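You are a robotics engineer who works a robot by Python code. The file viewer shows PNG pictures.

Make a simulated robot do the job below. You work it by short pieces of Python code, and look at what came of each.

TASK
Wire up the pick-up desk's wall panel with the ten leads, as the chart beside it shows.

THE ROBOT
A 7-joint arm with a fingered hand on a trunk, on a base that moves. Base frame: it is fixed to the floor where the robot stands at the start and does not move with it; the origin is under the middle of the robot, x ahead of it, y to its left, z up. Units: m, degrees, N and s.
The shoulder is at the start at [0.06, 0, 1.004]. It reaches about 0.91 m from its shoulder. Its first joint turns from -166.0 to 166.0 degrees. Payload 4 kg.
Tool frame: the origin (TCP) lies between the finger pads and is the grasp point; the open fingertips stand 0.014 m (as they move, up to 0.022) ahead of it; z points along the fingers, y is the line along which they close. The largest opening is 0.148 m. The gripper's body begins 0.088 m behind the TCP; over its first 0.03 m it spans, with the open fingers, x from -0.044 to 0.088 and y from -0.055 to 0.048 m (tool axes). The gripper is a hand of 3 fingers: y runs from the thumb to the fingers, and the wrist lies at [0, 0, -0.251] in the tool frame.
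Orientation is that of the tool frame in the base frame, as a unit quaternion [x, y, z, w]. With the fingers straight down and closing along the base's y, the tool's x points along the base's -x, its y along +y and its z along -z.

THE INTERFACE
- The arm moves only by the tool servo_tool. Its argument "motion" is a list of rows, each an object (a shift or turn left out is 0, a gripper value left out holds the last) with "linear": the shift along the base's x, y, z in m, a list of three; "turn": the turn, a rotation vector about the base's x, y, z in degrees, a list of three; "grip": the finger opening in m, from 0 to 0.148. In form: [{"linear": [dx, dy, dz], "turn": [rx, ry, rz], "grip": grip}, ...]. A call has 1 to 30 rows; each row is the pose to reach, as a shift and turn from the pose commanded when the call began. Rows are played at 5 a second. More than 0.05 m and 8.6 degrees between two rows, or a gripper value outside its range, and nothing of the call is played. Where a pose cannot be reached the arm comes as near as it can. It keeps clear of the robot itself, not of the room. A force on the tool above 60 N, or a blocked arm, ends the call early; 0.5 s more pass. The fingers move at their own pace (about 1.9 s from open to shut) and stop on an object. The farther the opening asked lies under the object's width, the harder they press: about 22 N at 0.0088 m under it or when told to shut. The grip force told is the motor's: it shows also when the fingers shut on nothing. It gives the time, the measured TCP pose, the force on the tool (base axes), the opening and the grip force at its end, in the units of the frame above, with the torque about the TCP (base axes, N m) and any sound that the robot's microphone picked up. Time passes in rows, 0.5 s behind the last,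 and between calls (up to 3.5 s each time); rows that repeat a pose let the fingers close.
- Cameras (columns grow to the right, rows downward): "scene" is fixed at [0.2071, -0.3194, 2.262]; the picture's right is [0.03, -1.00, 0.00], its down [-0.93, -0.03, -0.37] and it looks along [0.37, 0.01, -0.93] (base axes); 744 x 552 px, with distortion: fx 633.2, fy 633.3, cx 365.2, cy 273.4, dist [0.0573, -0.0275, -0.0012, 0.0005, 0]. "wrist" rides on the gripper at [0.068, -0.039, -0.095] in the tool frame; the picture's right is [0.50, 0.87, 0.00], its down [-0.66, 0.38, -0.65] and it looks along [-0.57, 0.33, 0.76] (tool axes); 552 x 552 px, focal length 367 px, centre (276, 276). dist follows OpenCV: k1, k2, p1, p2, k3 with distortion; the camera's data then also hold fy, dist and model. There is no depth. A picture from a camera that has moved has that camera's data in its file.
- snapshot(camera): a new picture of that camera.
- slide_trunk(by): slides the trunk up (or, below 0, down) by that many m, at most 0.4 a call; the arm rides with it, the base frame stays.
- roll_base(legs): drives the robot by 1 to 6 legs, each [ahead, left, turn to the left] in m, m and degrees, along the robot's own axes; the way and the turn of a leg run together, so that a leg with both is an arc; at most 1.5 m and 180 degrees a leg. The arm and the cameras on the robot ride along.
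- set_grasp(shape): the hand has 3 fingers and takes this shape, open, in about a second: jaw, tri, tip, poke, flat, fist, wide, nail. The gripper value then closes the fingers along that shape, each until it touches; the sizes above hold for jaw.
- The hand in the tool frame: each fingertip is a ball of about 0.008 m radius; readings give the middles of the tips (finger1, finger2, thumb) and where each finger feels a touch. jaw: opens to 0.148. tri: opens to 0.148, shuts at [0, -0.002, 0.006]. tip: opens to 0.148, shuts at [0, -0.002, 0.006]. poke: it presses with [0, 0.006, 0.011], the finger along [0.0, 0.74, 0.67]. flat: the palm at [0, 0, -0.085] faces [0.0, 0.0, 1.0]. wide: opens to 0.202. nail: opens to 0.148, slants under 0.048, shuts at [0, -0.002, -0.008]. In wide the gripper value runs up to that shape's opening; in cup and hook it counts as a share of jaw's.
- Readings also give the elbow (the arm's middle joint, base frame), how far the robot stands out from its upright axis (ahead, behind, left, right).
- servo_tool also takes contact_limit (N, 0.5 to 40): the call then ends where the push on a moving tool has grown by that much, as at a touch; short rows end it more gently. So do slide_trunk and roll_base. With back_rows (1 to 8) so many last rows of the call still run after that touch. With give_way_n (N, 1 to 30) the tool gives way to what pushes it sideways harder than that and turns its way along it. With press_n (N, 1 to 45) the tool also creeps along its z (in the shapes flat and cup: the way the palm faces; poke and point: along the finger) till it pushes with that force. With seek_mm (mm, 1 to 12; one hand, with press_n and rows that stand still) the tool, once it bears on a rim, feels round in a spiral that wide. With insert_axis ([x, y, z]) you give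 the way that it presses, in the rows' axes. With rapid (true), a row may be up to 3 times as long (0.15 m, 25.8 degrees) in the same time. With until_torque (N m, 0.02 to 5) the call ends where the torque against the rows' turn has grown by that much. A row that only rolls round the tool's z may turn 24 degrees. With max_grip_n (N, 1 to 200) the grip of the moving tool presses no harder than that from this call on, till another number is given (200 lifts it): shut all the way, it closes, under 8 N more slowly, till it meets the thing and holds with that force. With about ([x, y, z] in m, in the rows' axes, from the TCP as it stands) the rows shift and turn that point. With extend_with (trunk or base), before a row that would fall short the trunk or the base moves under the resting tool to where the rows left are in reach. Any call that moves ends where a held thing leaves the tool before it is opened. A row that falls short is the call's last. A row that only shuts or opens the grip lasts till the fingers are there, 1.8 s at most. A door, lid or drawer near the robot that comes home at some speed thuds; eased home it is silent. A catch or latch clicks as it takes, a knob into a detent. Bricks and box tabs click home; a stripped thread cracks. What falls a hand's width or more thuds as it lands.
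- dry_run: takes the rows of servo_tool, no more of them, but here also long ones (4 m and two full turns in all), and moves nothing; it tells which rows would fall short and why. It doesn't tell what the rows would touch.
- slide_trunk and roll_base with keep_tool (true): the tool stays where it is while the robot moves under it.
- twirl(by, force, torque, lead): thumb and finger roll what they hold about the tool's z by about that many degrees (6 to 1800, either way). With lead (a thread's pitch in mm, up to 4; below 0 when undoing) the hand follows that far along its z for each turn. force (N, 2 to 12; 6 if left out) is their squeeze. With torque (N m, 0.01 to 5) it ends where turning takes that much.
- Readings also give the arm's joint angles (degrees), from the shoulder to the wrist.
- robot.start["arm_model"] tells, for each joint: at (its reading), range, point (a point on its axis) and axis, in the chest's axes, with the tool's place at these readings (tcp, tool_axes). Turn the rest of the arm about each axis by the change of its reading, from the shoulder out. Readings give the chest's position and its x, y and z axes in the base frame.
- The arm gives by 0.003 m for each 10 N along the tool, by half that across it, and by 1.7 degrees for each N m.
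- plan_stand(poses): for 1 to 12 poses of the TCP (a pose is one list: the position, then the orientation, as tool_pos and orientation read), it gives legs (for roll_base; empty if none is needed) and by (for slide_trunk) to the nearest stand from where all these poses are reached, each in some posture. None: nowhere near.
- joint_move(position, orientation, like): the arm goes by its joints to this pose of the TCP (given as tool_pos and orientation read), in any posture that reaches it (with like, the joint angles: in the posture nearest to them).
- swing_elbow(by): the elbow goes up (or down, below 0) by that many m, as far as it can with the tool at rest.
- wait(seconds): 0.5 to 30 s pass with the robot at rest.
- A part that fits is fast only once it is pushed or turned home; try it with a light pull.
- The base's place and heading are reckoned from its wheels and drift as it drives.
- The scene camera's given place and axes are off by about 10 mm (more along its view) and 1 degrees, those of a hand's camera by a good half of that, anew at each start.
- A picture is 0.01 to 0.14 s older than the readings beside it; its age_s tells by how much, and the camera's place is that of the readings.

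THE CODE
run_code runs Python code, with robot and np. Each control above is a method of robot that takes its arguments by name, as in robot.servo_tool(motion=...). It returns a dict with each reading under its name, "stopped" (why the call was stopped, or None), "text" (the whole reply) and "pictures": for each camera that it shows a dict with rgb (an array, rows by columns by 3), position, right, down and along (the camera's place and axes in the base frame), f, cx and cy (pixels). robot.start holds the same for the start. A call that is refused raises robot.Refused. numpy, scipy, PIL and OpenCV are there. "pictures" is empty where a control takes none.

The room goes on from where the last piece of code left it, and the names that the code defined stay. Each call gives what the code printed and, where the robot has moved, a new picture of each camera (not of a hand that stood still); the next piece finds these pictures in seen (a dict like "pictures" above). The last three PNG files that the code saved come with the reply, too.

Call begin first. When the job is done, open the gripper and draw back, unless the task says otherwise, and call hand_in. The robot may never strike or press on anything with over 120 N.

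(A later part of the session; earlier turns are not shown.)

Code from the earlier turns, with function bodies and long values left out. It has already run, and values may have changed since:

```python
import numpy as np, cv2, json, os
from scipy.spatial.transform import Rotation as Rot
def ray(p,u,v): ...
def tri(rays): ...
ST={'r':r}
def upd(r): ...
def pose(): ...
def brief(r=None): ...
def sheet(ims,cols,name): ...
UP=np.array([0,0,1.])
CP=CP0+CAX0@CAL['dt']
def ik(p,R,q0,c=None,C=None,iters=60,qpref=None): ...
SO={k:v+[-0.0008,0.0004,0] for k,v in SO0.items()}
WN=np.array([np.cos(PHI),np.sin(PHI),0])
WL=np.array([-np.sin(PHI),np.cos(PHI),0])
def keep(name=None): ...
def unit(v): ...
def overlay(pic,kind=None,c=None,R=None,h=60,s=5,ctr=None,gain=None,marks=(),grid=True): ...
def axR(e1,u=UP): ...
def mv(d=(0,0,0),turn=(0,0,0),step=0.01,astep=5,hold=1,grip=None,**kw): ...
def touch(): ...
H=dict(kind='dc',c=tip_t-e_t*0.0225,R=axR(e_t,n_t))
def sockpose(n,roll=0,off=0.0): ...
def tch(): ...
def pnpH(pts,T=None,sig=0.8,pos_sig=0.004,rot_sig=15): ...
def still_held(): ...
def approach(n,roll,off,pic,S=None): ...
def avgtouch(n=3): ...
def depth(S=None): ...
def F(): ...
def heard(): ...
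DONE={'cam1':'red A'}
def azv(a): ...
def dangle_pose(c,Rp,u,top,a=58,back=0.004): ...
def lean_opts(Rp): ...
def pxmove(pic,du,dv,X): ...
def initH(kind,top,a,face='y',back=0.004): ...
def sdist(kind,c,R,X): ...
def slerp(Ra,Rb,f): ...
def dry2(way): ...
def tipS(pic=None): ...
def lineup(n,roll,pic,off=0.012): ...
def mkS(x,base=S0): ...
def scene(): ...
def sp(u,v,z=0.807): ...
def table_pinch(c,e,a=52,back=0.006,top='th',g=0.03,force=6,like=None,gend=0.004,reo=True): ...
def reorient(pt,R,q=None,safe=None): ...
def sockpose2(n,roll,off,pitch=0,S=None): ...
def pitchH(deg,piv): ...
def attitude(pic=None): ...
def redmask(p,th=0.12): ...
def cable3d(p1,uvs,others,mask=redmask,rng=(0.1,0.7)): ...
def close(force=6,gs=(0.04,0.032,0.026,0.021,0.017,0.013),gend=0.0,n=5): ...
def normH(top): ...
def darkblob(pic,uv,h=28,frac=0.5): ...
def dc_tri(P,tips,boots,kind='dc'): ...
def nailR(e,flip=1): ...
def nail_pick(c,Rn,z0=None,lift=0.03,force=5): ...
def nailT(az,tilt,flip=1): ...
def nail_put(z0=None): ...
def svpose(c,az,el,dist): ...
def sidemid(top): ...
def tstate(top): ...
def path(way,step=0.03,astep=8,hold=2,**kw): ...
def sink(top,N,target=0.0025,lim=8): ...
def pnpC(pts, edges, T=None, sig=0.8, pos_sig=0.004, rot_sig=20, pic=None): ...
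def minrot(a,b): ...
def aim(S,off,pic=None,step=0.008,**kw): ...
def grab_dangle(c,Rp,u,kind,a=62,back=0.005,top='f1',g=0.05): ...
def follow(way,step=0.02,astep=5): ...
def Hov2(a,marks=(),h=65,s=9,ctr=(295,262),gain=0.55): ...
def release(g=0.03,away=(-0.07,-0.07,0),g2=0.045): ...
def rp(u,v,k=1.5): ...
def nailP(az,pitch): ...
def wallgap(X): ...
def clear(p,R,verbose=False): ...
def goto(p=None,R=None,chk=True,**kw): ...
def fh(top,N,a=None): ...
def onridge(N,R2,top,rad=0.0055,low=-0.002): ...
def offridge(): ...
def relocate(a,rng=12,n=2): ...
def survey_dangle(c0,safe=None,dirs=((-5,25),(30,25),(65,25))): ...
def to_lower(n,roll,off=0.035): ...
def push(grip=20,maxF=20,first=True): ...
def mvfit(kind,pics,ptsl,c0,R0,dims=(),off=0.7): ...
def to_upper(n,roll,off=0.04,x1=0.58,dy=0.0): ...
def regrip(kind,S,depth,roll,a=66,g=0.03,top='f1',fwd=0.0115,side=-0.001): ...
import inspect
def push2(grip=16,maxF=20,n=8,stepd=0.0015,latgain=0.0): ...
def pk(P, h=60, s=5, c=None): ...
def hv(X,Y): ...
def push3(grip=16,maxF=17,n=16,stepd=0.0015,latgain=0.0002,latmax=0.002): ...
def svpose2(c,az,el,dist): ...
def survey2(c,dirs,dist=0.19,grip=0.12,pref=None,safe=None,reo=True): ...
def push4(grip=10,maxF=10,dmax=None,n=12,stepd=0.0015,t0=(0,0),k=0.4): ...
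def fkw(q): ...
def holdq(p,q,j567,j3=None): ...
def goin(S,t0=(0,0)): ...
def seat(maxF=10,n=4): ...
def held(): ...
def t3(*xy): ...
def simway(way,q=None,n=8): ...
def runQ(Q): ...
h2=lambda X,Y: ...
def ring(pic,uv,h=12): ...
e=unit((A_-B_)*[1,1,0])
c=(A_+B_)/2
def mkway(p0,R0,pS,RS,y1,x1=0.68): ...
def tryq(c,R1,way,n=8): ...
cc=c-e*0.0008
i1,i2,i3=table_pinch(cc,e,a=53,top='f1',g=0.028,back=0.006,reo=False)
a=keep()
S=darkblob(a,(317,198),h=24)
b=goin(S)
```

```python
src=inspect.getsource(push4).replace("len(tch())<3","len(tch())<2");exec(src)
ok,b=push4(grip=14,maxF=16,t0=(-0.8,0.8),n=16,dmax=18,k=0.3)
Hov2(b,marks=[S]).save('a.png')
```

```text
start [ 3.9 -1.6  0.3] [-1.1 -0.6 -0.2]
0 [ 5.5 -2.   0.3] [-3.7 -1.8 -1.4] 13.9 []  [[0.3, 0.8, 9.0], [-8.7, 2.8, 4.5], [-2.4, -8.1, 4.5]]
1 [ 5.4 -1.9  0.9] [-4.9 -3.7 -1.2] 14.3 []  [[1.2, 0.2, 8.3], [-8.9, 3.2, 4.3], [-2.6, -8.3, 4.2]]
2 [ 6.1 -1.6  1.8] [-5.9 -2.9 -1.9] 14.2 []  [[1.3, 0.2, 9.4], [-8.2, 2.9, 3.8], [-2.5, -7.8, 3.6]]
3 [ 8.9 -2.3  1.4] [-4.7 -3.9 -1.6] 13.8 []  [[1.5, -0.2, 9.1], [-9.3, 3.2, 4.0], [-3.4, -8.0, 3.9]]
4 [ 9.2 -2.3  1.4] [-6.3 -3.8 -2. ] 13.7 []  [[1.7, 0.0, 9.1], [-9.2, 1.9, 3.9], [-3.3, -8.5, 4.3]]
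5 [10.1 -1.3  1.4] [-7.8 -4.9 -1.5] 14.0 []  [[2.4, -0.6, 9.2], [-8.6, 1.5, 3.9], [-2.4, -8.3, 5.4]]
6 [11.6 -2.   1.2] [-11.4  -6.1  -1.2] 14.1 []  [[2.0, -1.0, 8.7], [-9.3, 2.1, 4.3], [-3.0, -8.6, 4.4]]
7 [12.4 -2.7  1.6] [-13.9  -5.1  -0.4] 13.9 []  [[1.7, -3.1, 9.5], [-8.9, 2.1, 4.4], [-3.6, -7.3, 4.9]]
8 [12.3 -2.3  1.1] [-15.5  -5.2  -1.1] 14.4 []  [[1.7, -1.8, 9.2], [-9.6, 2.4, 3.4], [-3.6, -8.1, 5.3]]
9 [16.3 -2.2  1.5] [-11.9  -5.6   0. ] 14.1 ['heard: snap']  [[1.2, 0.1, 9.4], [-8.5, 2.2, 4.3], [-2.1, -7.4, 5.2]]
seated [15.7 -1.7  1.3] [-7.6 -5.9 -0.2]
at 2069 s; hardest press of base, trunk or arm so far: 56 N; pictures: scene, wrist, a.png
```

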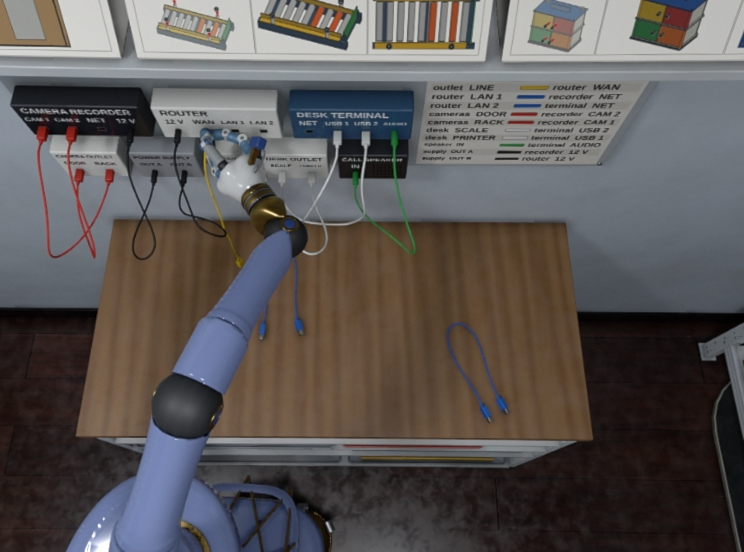

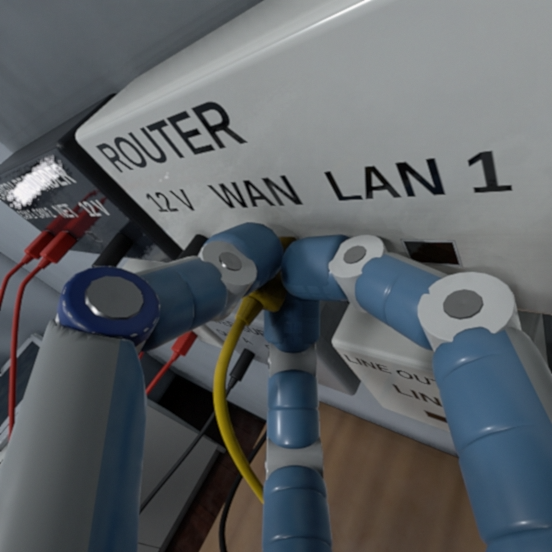

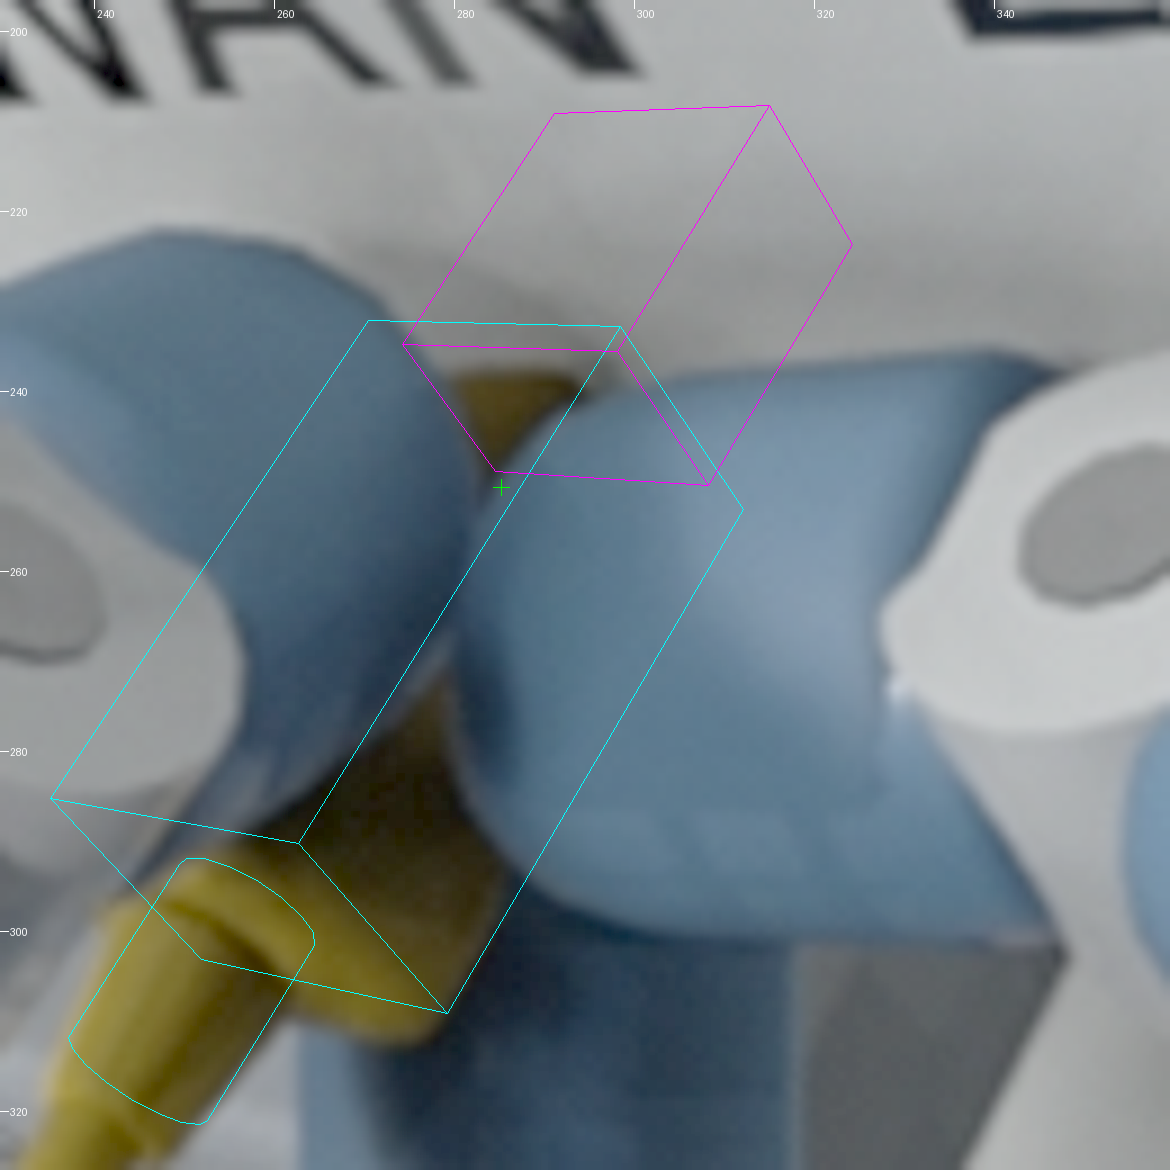

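```python
DONE['wan']='yellow'
mv(-WL*0.0025-WN*0.002,hold=1);print(F())
def release2(g=0.022,away=(-0.05,-0.05,0),g2=0.04,side=-1):
    f=F()
    if f[0]<-1.5: mv(WN*max(f[0]*0.0004,-0.004),step=0.002,hold=0)
    upd(robot.servo_tool(motion=[{'grip':g,'linear':[float(x) for x in -WN*0.001*i]} for i in (0.5,3,6,8,8)],max_grip_n=200));print('open',F(),ST['r'].get('touch'))
    zt=pose()[1].apply([0,0,1]);mv(-unit(zt+WN)*0.025,step=0.007,hold=0,grip=g2);j=keep()
    r=mv(away,step=0.015,contact_limit=3);print('withdrawn',r['stopped'],heard());return j,keep()
j,k=release2(g=0.023,away=(-0.06,-0.045,0.02))
Rs=axR(WN,UP)
sheet([overlay(x,'rj',SO['wan']-WN*0.0125,Rs,h=60,s=6,gain=0.6) for x in (j,k)],2,'a.png')
```

```text
[-3.3 -2.6  0.7]
open [ 0.2 -0.8 -0.4] None
withdrawn None []
at 2078 s; hardest press of base, trunk or arm so far: 56 N; pictures: scene, wrist, a.png
```

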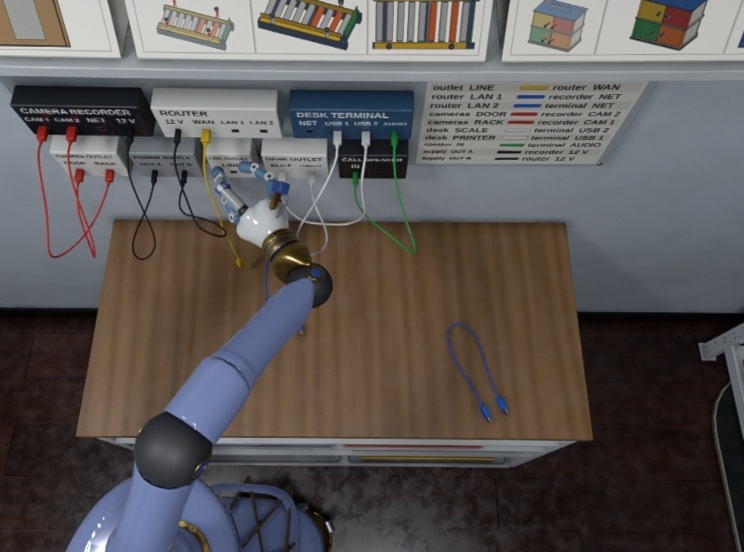

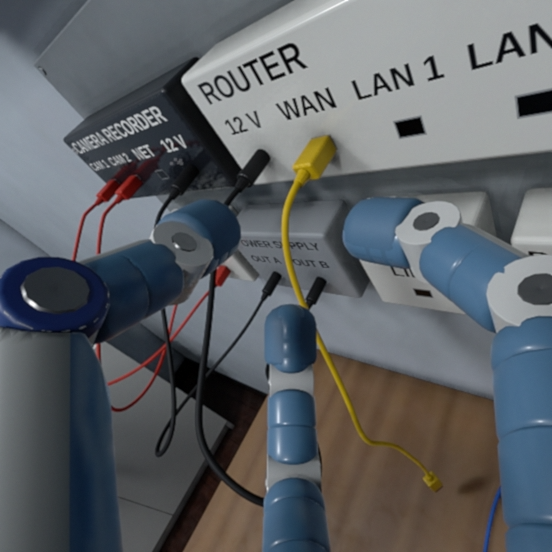

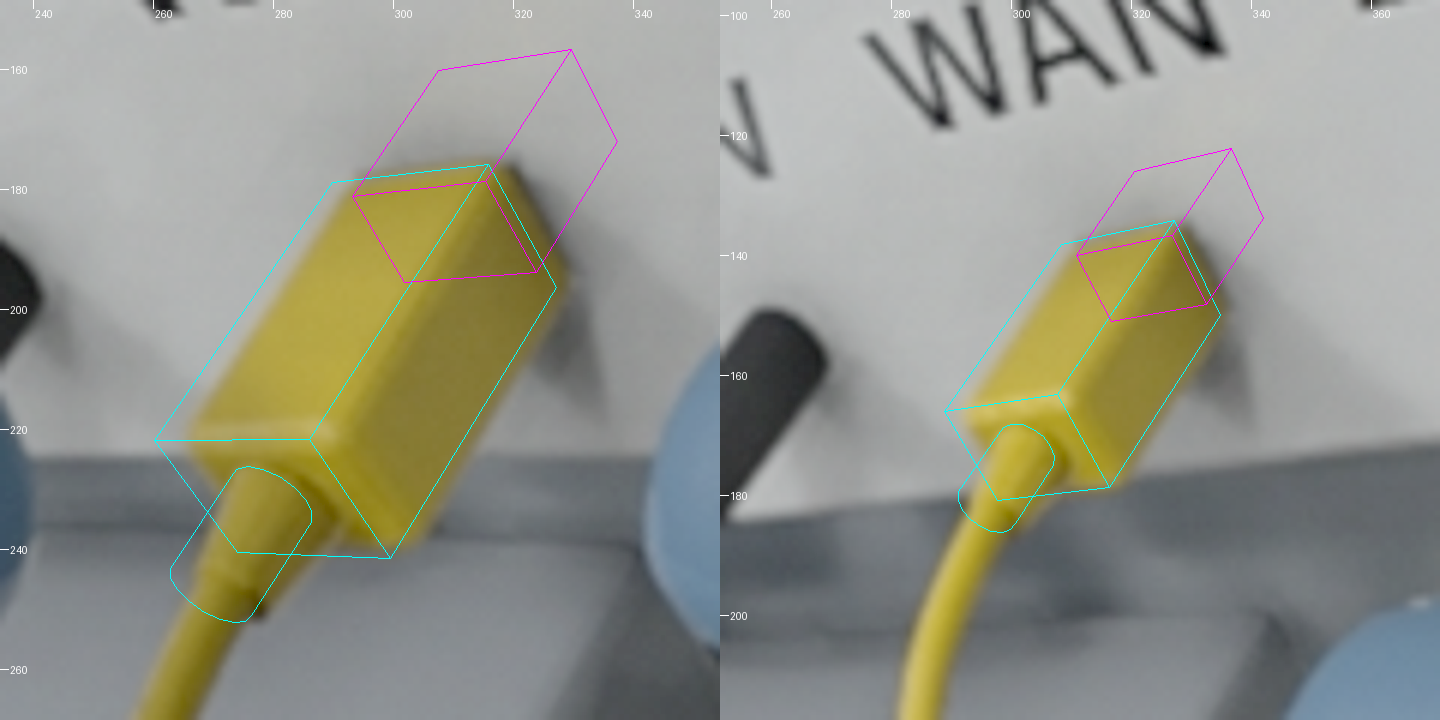

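```python
c0,err=tri([ray(k,433,481),ray(scene(),239,263)]);print(c0,err)
p,R=pose();goto([0.66,-0.04,1.27],R,grip=0.05);goto([0.66,-0.05,1.05],R,step=0.025);brief()
upd(robot.slide_trunk(by=-0.08))
P=survey_dangle(c0,safe=[0.60,0.0,0.98],dirs=((-15,26),(15,26),(45,24)))
```

```text
[0.7768 0.0495 0.8475] [0.0026893405008312963, 0.002689340500831148]
stop None pos [0.6591, -0.049, 1.0506] q [0.714, -0.117, 0.44, -0.531] F [0.3, -0.6, 0.6] gap 0.0497 gf 0.1 J [40.9, 47.2, 3.9, 109.3, 99.6, 79.8, -7.6]
J [-4.5, 13.1, -9.6, 115.0, -6.0, 29.9, -42.8] 
stop None pos [0.7025, -0.0163, 0.8952] q [-0.129, 0.968, 0.128, 0.171] F [0.6, -0.3, 0.2] gap 0.0989 gf 0.1 J [40.0, 46.3, 36.1, 86.7, -6.7, 39.5, -114.6]
at 2093 s; hardest press of base, trunk or arm so far: 56 N; pictures: scene, wrist, a.png
```

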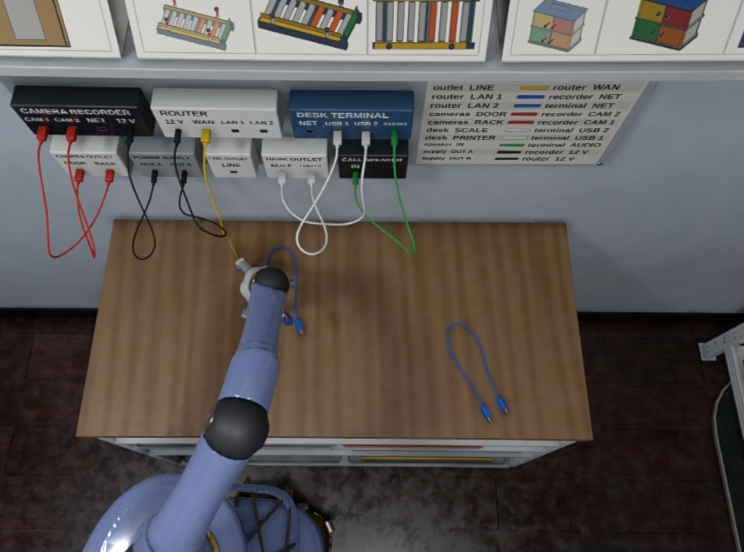

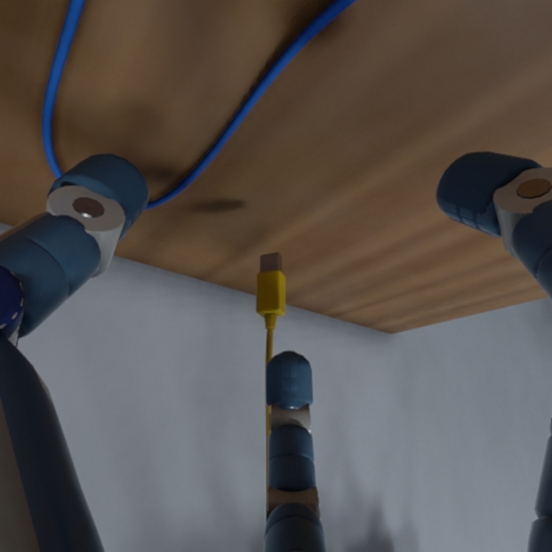

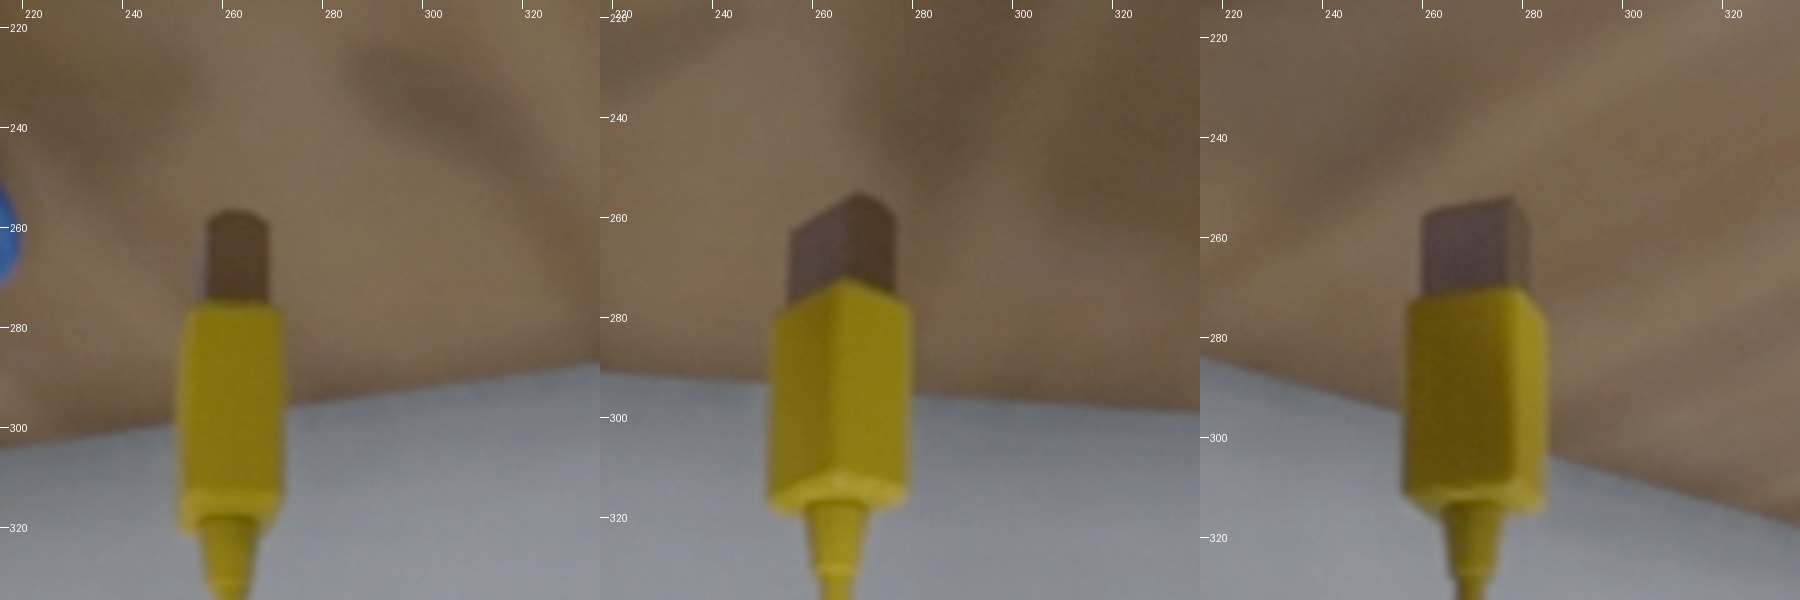

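```python
f=pk(P,c=c0)
pts=[{'f++':f(0,281,304),'f+-':f(0,194,302),'r++':f(0,284,494),'r+-':f(0,188,492),'boot':f(0,229,584)},
{'f++':f(1,911,306),'f+-':f(1,846,278),'f--':f(1,775,316),'r++':f(1,909,492),'r+-':f(1,840,474),'r--':f(1,768,505),'boot':f(1,835,572)},
{'f++':f(2,1548,318),'f+-':f(2,1518,287),'f--':f(2,1408,300),'r++':f(2,1547,508),'r+-':f(2,1517,483),'r--':f(2,1402,492),'boot':f(2,1470,574)}]
u=azv(157);R0=Rot.from_matrix(np.array([-UP,u,np.cross(-UP,u)]).T)
c,Rp=mvfit('rj',P,pts,c0,R0)
u=Rp.apply([0,1,0]);print(np.degrees(np.arctan2(u[1],u[0])))
a=grab_dangle(c,Rp,u,'rj',a=60)
Hov2(a).save('a.png')
```

```text
c [0.7728 0.0412 0.8637] e [-0.01   0.006 -1.   ] az 151.4 y [-0.907  0.421  0.012] rms 0.64 max 1.4 {}
155.10658331286896
every row is in reach
stop None pos [0.7693, 0.0427, 0.8728] q [-0.045, 0.966, -0.118, 0.226] F [-0.1, 0.4, -0.2] gap 0.0495 gf 0.1 J [-5.4, 46.4, -2.7, 82.6, -28.0, 28.1, -67.0]
at 2098 s; hardest press of base, trunk or arm so far: 56 N; pictures: scene, wrist, a.png
```

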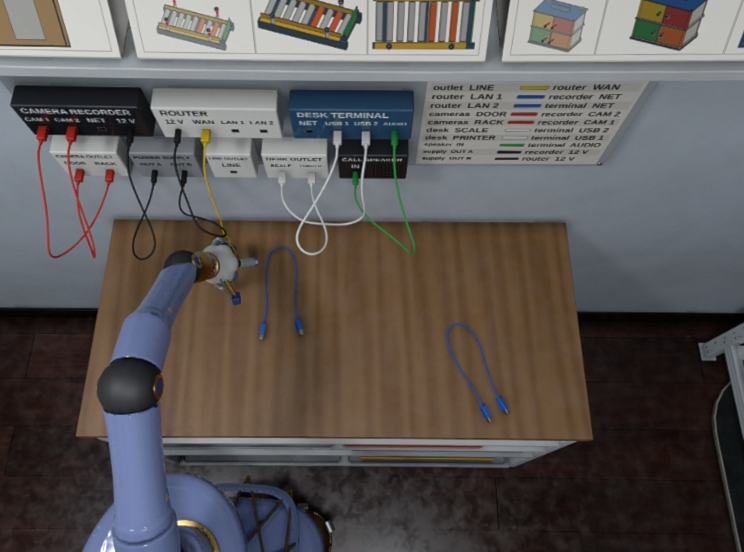

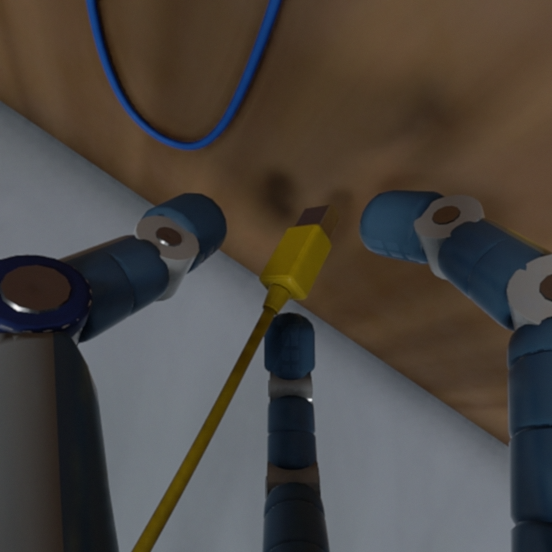

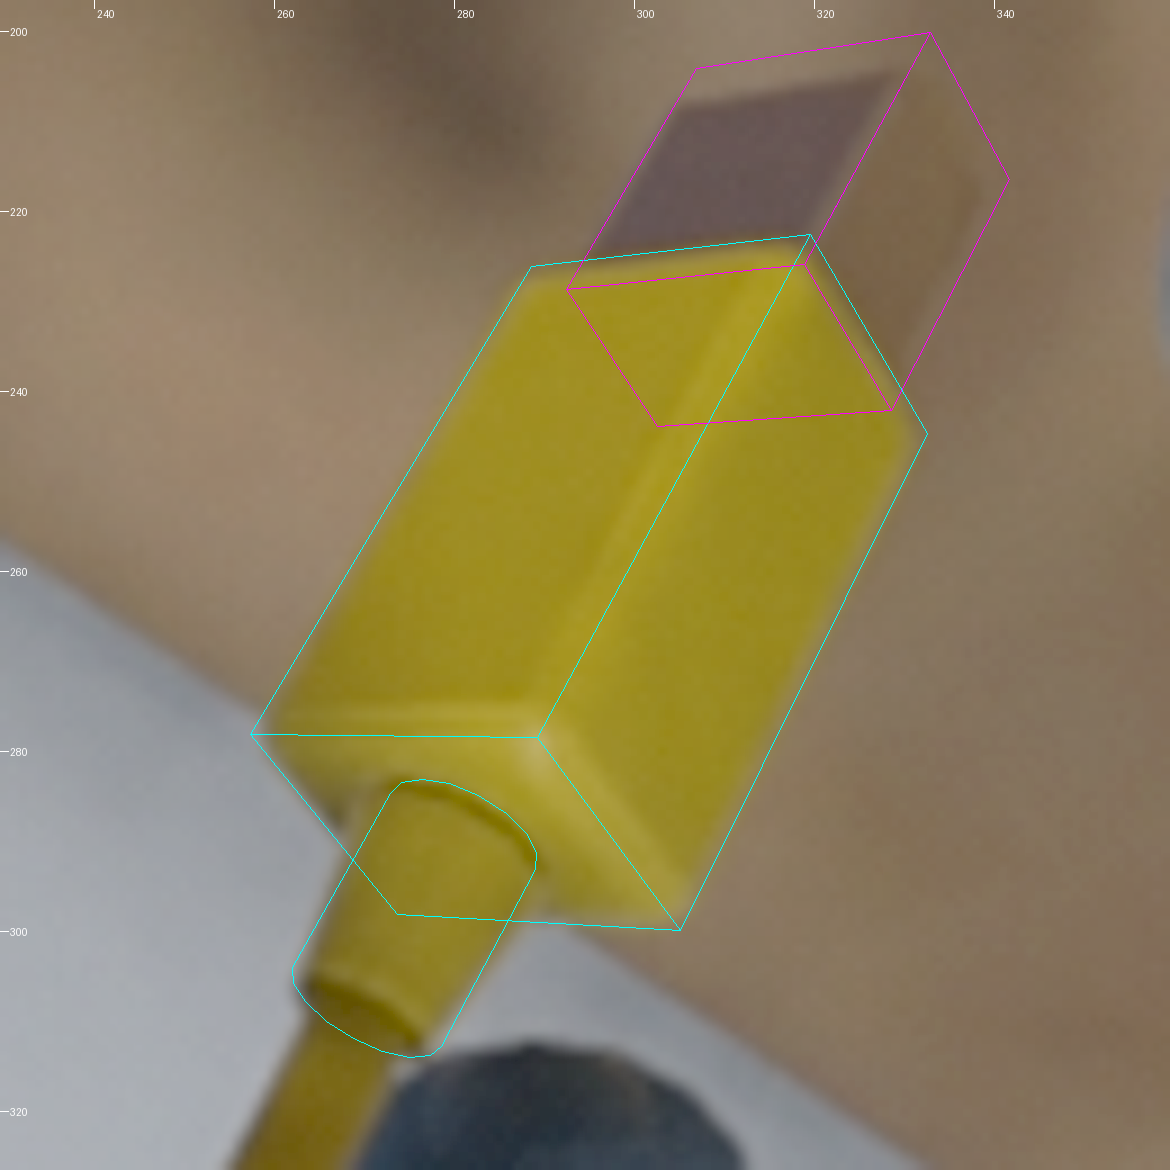

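```python
close(8);initH('rj','f1',66);normH('f1');a=keep();Hov2(a).save('a.png')
pS,RS=sockpose('line',180,0.035)
qS,er,_=ik(pS,RS,np.array([15,35,0,90,-55,-55,-160.]));print(qS.round(0),er)
q=np.array(ST['r']['joint angles']);Q=[]
for p,j,j3 in (((0.77,0.035,0.895),(-32,8,-85),-3),((0.765,0.025,0.93),(-38,-15,-105),-4),((0.765,0.015,0.98),(-45,-42,-130),-5),((0.77,0.01,1.04),(-50,-62,-152),-6)):
    q=holdq(np.array(p),q,j,j3);x,R,P_=fkw(q);Q.append(q.copy());print(q.round(0),x.round(3),'wrist',P_[5].round(2),'cam',(x+R.apply(CP)).round(2),'e',(R*H['R']).apply([1,0,0]).round(2),'y',(R*H['R']).apply([0,1,0]).round(2),round(clear(x,R),3))
way=[(pS+[-0.01,0.0,-0.03],RS),(pS,RS),(pS+WN*0.055,RS)]
pa,Ra=x,R
for p,R in way:
    for t in np.linspace(0.1,1,10): q,er,_=ik(pa+(p-pa)*t,slerp(Ra,R,t),q)
    print(q.round(0),er);pa,Ra=p,R
```

```text
tips [[0.0109, 0.0067, 0.0044], [-0.0113, 0.0072, 0.0036], [-0.0001, -0.0146, 0.0051]] touch [[0.0059, 0.0025, 0.006], [-0.0076, 0.0004, 0.0037], [-0.0024, -0.0096, 0.005]] gap 0.0189 gf 7.1 F [-0.2, 0.7, 0.0] [-0.04, 0.0, -0.1] stop None
z toward cam -0.566677444937414
[  18.   34.   -3.   97.  -58.  -61. -169.] 0.00012342575233165732
[ -2.  40.  -3.  95. -32.   8. -85.] [0.77  0.035 0.895] wrist [0.62 0.06 1.09] cam [ 0.68 -0.03  0.95] e [ 0.24 -0.07 -0.97] y [-0.97  0.04 -0.25] 0.116
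[   3.   35.   -4.  106.  -38.  -15. -105.] [0.765 0.025 0.93 ] wrist [0.57 0.01 1.09] cam [ 0.7  -0.06  0.98] e [ 0.48 -0.08 -0.88] y [-0.83 -0.36 -0.42] 0.146
[  10.   35.   -5.  111.  -45.  -42. -130.] [0.765 0.015 0.98 ] wrist [ 0.54 -0.05  1.07] cam [ 0.71 -0.08  1.03] e [ 0.77 -0.03 -0.63] y [-0.45 -0.72 -0.52] 0.172
[  15.   37.   -6.  108.  -50.  -62. -152.] [0.77 0.01 1.04] wrist [ 0.54 -0.1   1.07] cam [ 0.72 -0.09  1.09] e [ 0.96  0.05 -0.29] y [-0.07 -0.91 -0.4 ] 0.12
[  10.   36.  -15.  101.  -54.  -68. -170.] 0.0003772074873131201
[   9.   35.  -15.   97.  -56.  -65. -166.] 0.00011220945263579126
[   9.   42.  -14.   84.  -56.  -60. -160.] 2.62620727565625e-05
at 2103 s; hardest press of base, trunk or arm so far: 56 N; pictures: scene, wrist, a.png
```

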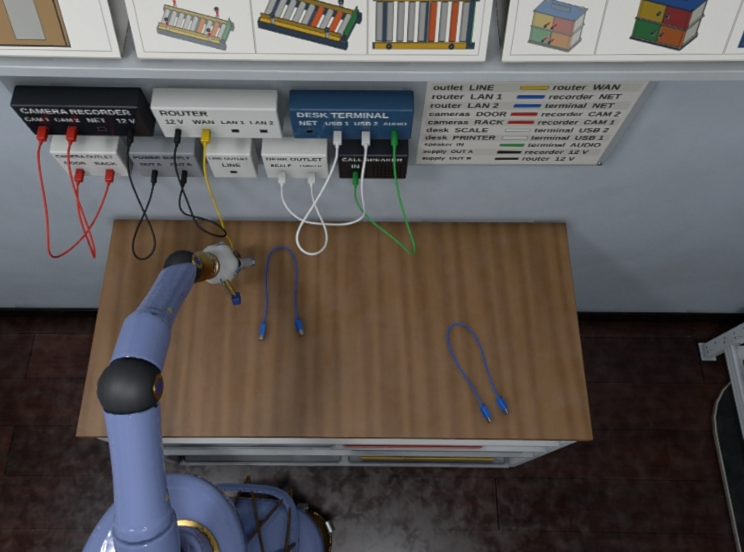

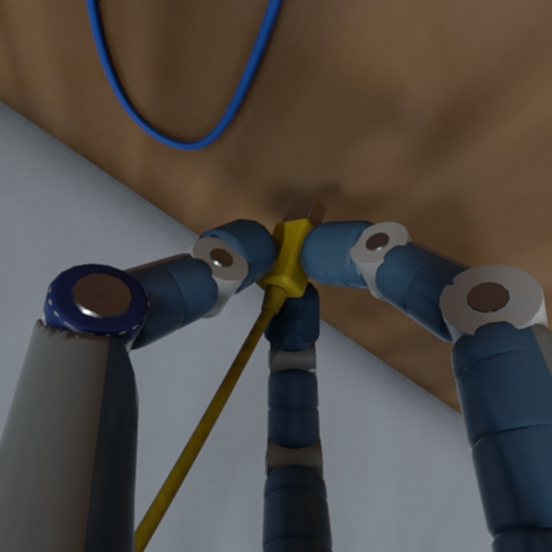

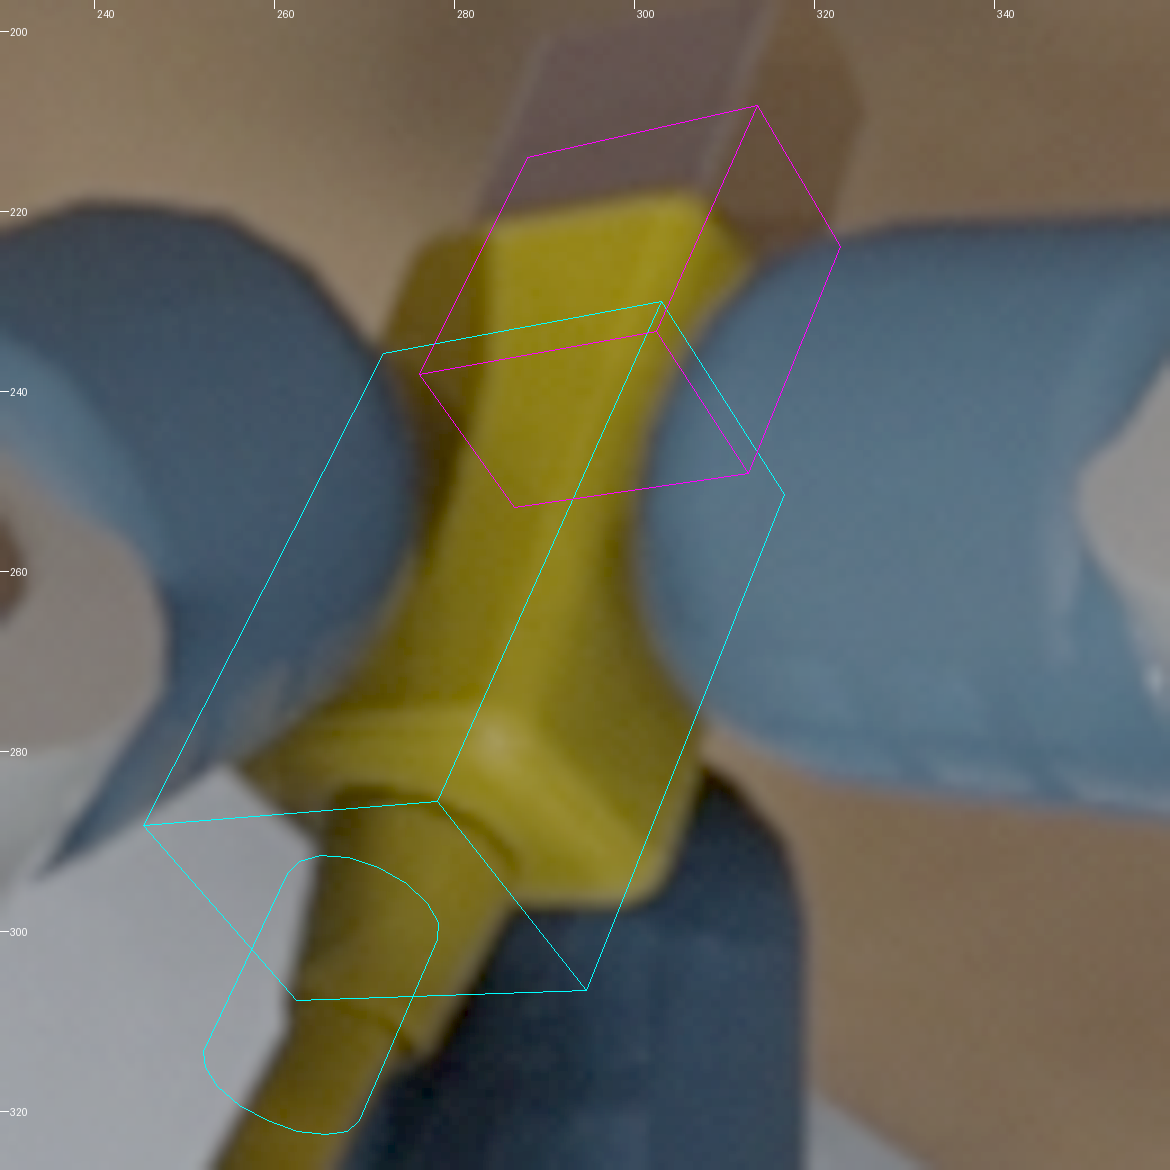

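```python
pnpH({'n+-':hv(775,-2),'n--':hv(545,38),'f+-':hv(695,192),'f--':hv(425,240),'r+-':hv(497,735),'r++':hv(655,895),'r--':hv(232,760),'boot':hv(350,1035)})
if runQ(Q[:3]):
    r=upd(robot.slide_trunk(by=-0.09,keep_tool=True));brief()
    pS,RS=sockpose('line',180,0.035);p0,R0=pose()
    way=[(np.array([0.77,0.01,1.04]),slerp(R0,RS,0.6)),(pS+[-0.01,0.0,-0.03],RS),(pS,RS),(pS+WN*0.055,RS)]
    simway(way);t=dry2(way);print(t)
    if 'every row' in t: follow(way[:3]);brief()
a=keep();Hov2(a,marks=[SO['line']]).save('a.png')
```

```text
dx [ 4.4 -0.2  1.3 -0.4  7.5  2.6] sd [0.3 0.2 0.4 1.2 0.6 0.6] res [ 0.1 -1.1 -0.1  0.5  0.   0.6  0.1  0.7  0.2  1.  -0.7 -0.2 -1.9 -0.3  1.3 -1.4 -1.  -1.8 -0.9]
c [ 0.0015 -0.0019  0.0099] e [0.4492 0.108  0.8869] y [ 0.7764  0.444  -0.4473] contacts [array([-1. ,  7.1,  1.5]), array([-9.3, -3.3,  5.3]), array([-6.9, -4.2, -5.7])]
[-0.5, 40.1, -1.1, 95.1, -38.0, 8.5, -80.0] None [[5.4, 2.6, 5.8], [-8.2, 1.1, 2.9], [-2.6, -10.1, 4.7]] [-0.2 -0.5 -0.5]
[2.8, 35.1, -4.6, 106.1, -38.4, -15.3, -104.7] None [[5.2, 2.3, 7.1], [-8.0, 1.2, 3.8], [-2.9, -10.2, 5.6]] [-0.6 -0.6 -0.5]
[9.2, 34.6, -6.4, 111.0, -44.7, -42.3, -129.7] None [[5.0, 1.4, 5.8], [-8.0, 0.3, 4.1], [-2.9, -9.4, 5.6]] [ 0.6  0.6 -0.6]
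stop None pos [0.7649, 0.0151, 0.9804] q [-0.557, 0.611, -0.243, 0.508] F [-0.6, -0.4, -0.7] gap 0.0186 gf 7.9 J [11.1, 24.3, -4.0, 108.4, -58.1, -33.3, -114.6]
[0.77 0.01 1.04] [  13.   25.   -8.  104.  -64.  -49. -140.] err 0.0 min|J6| 35 clear 0.116
[0.783 0.01  1.105] [  15.   27.  -10.   93.  -73.  -57. -147.] err 0.0 min|J6| 50 clear 0.104
[0.793 0.01  1.135] [  14.   26.  -10.   87.  -77.  -55. -140.] err 0.0 min|J6| 55 clear 0.094
[0.848 0.016 1.135] [  13.   35.  -10.   73.  -79.  -53. -134.] err 0.0001 min|J6| 53 clear 0.039
every row is in reach
[[4.0, 2.5, 6.6], [-8.4, 1.5, 3.4], [-3.1, -9.3, 5.1]] 7.6 0.0187 [-0.  -0.4 -0.2]
[[4.6, 1.9, 5.8], [-8.9, 1.0, 3.9], [-2.7, -10.3, 4.3]] 7.9 0.0169 [0.7 0.1 0.7]
[[4.0, 2.0, 6.3], [-8.2, 0.9, 4.2], [-2.8, -10.2, 5.5]] 8.2 0.0168 [-0.3  0.4  0.4]
stop None pos [0.7949, 0.0106, 1.1358] q [0.719, -0.202, 0.447, -0.493] F [-0.3, 0.4, 0.4] gap 0.0168 gf 8.2 J [13.7, 26.5, -10.3, 87.1, -76.6, -55.2, -140.2]
at 2112 s; hardest press of base, trunk or arm so far: 56 N; pictures: scene, wrist, a.png
```

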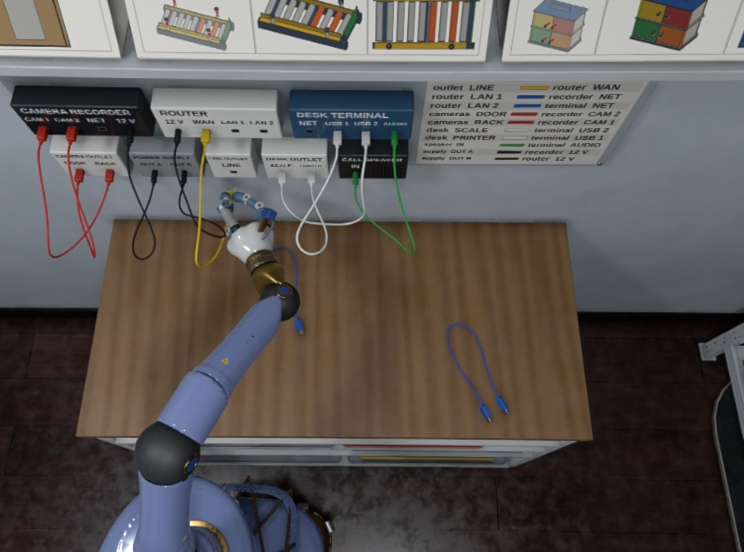

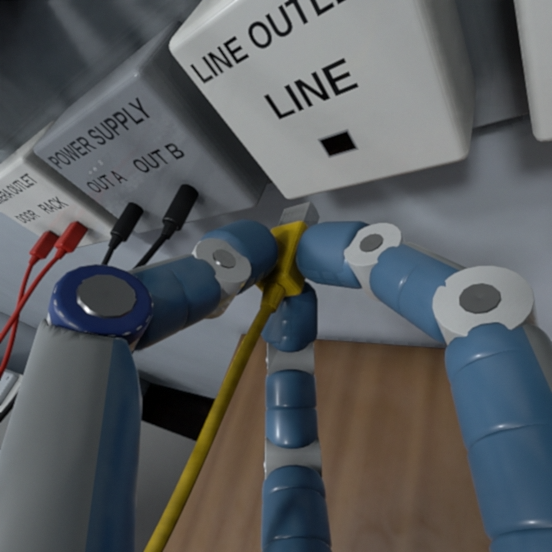

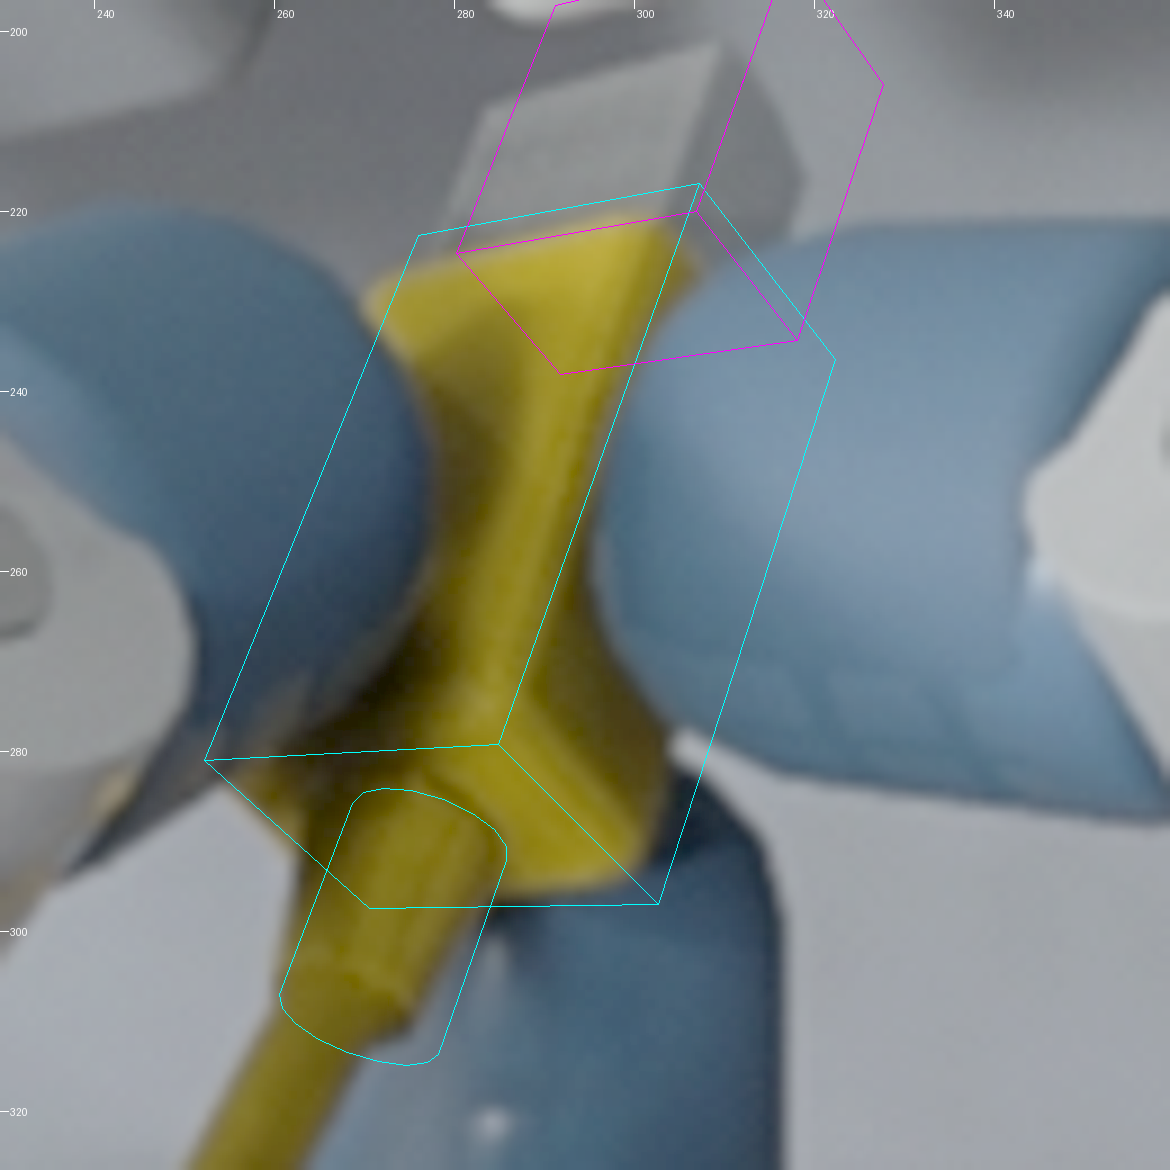

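```python
pnpH({'n+-':hv(720,42),'n--':hv(487,110),'n++':hv(806,180),'f+-':hv(652,214),'f--':hv(367,292),'r+-':hv(482,718),'r++':hv(635,875),'r--':hv(218,775),'boot':hv(342,1005)})
relocate(a,8)
S=darkblob(a,(338,144));print(S-SO['line']);ST['S']=S
approach('line',180,0.011,a,S);a=keep();overlay(a,'rj',a['tp']+a['tR'].apply(H['c']),a['tR']*H['R'],h=80,s=7,ctr=(295,245),gain=0.55,marks=[S]).save('a.png');touch();print(tipS(a))
```

```text
dx [-2.  -0.2  1.  -0.7 -4.3 -6. ] sd [0.3 0.2 0.4 1.1 0.5 0.4] res [-0.8 -0.   0.2  0.2 -0.3 -0.7 -0.4  0.7  2.1 -0.   0.3 -0.7 -0.4  1.  -2.8 -1.7  1.   0.8 -1.  -0.6  0.3]
c [-0.0005 -0.0021  0.0109] e [0.3313 0.1281 0.9348] y [ 0.823   0.4452 -0.3527] contacts [array([-2.3,  7.2,  1.4]), array([-8.4, -2.6,  5.9]), array([-6.9, -3.6, -6.4])]
locate n,t,z [ 0.77 -1.97 -1.16 -0.18] ncc 0.77 px 20699
locate n,t,z [ 0.32  0.72 -0.19  0.14] ncc 0.77 px 20797
blob px 537 size 13.1 9.0
[ 0.     -0.     -0.0002]
move [23.1 -0.2 -2.7] [ 1.1 -4.2 -6. ]
tips [[0.01, 0.0051, 0.0044], [-0.0107, 0.0054, 0.0045], [0.0, -0.014, 0.0038]] touch [[0.0042, 0.002, 0.0066], [-0.0077, 0.0013, 0.004], [-0.0035, -0.0096, 0.0042]] gap 0.017 gf 8.0 F [-0.4, 0.3, -1.0] [0.24, -0.4, -0.3] stop None
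[-10.3575   0.7196  -0.2094]
at 2113 s; hardest press of base, trunk or arm so far: 56 N; pictures: scene, wrist, a.png
```

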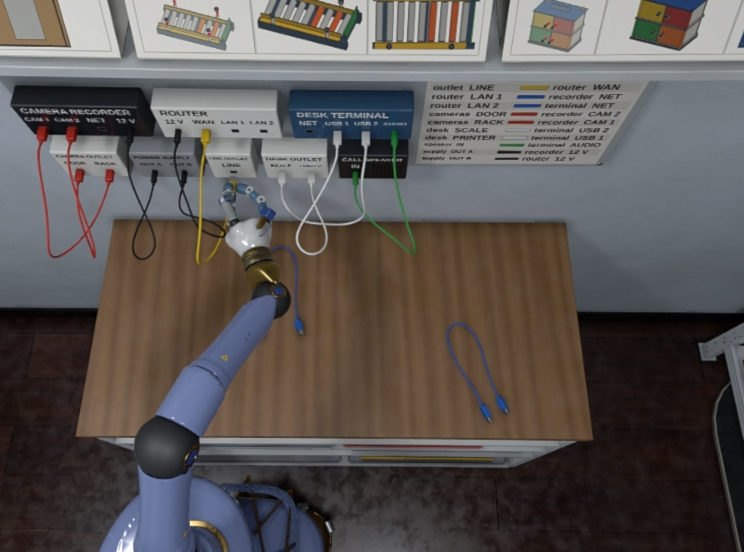

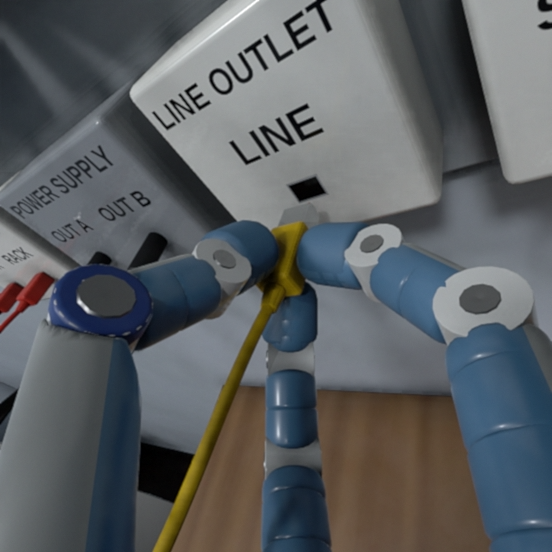

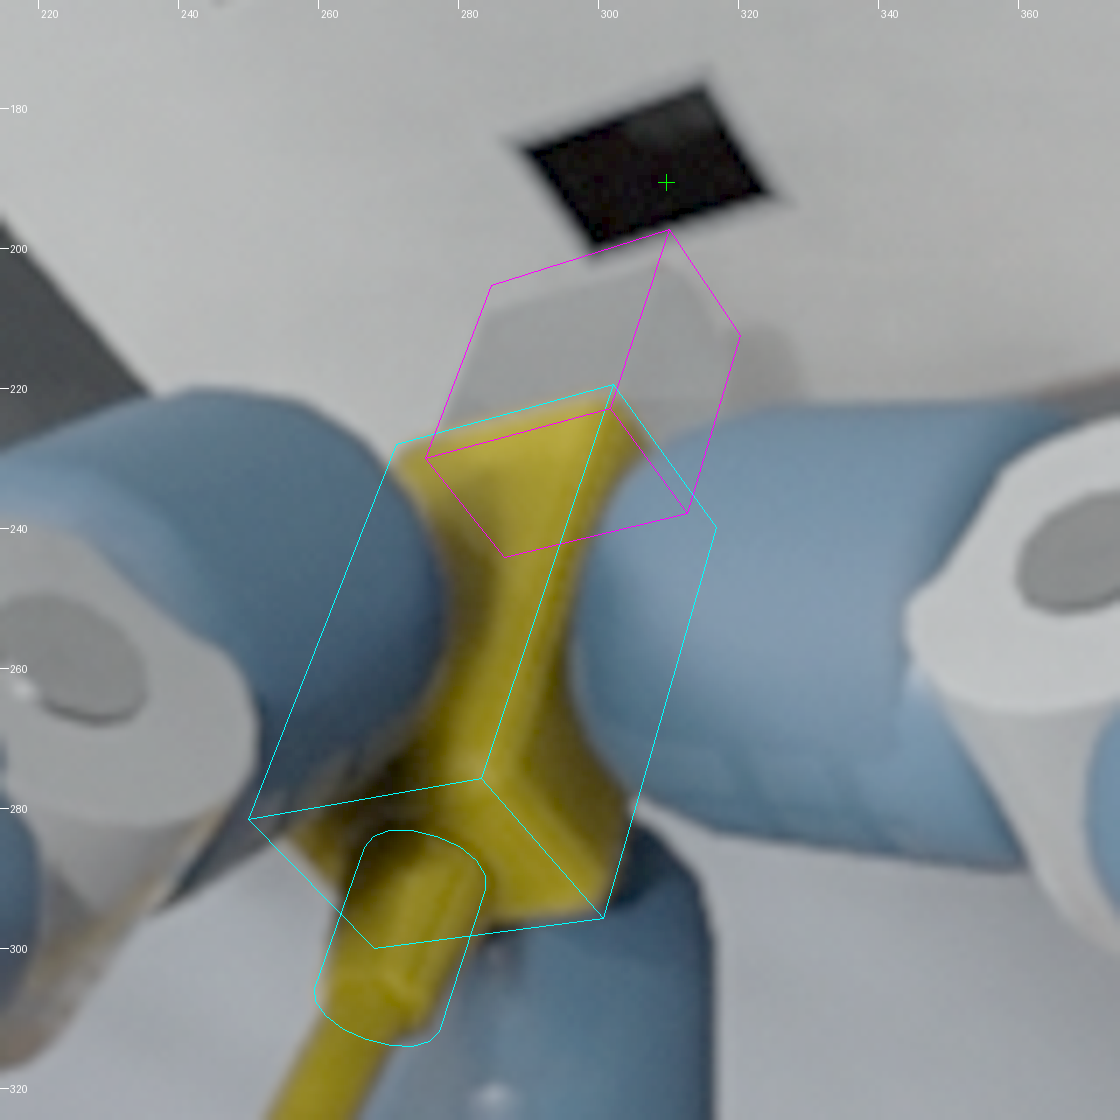

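```python
S=darkblob(a,(307,188),h=24);print(S-SO['line']);ST['S']=S
b=goin(S);Hov2(b,marks=[S]).save('a.png');touch()
```

```text
blob px 545 size 12.9 8.9
[-0.0001  0.0008  0.0009]
[-3.7 -0.8  0.2]
[-3.8 -0.8  0.2]
touch [ 4.  -0.3  0.3] [-0.9 -0.6  0.3] stopped in row 10: the force o
tips [[0.01, 0.0051, 0.0044], [-0.0107, 0.0054, 0.0045], [0.0006, -0.0147, 0.0049]] touch [[0.004, 0.0015, 0.0057], [-0.0085, 0.0008, 0.0037], [-0.0036, -0.0093, 0.0052]] gap 0.0168 gf 8.2 F [-0.8, -0.7, 0.3] None stop stopped in row 10: the force on the tool changed by as much as was asked; the commanded pose now lies on the row's line, as far along as the tool got
at 2117 s; hardest press of base, trunk or arm so far: 56 N; pictures: scene, wrist, a.png
```

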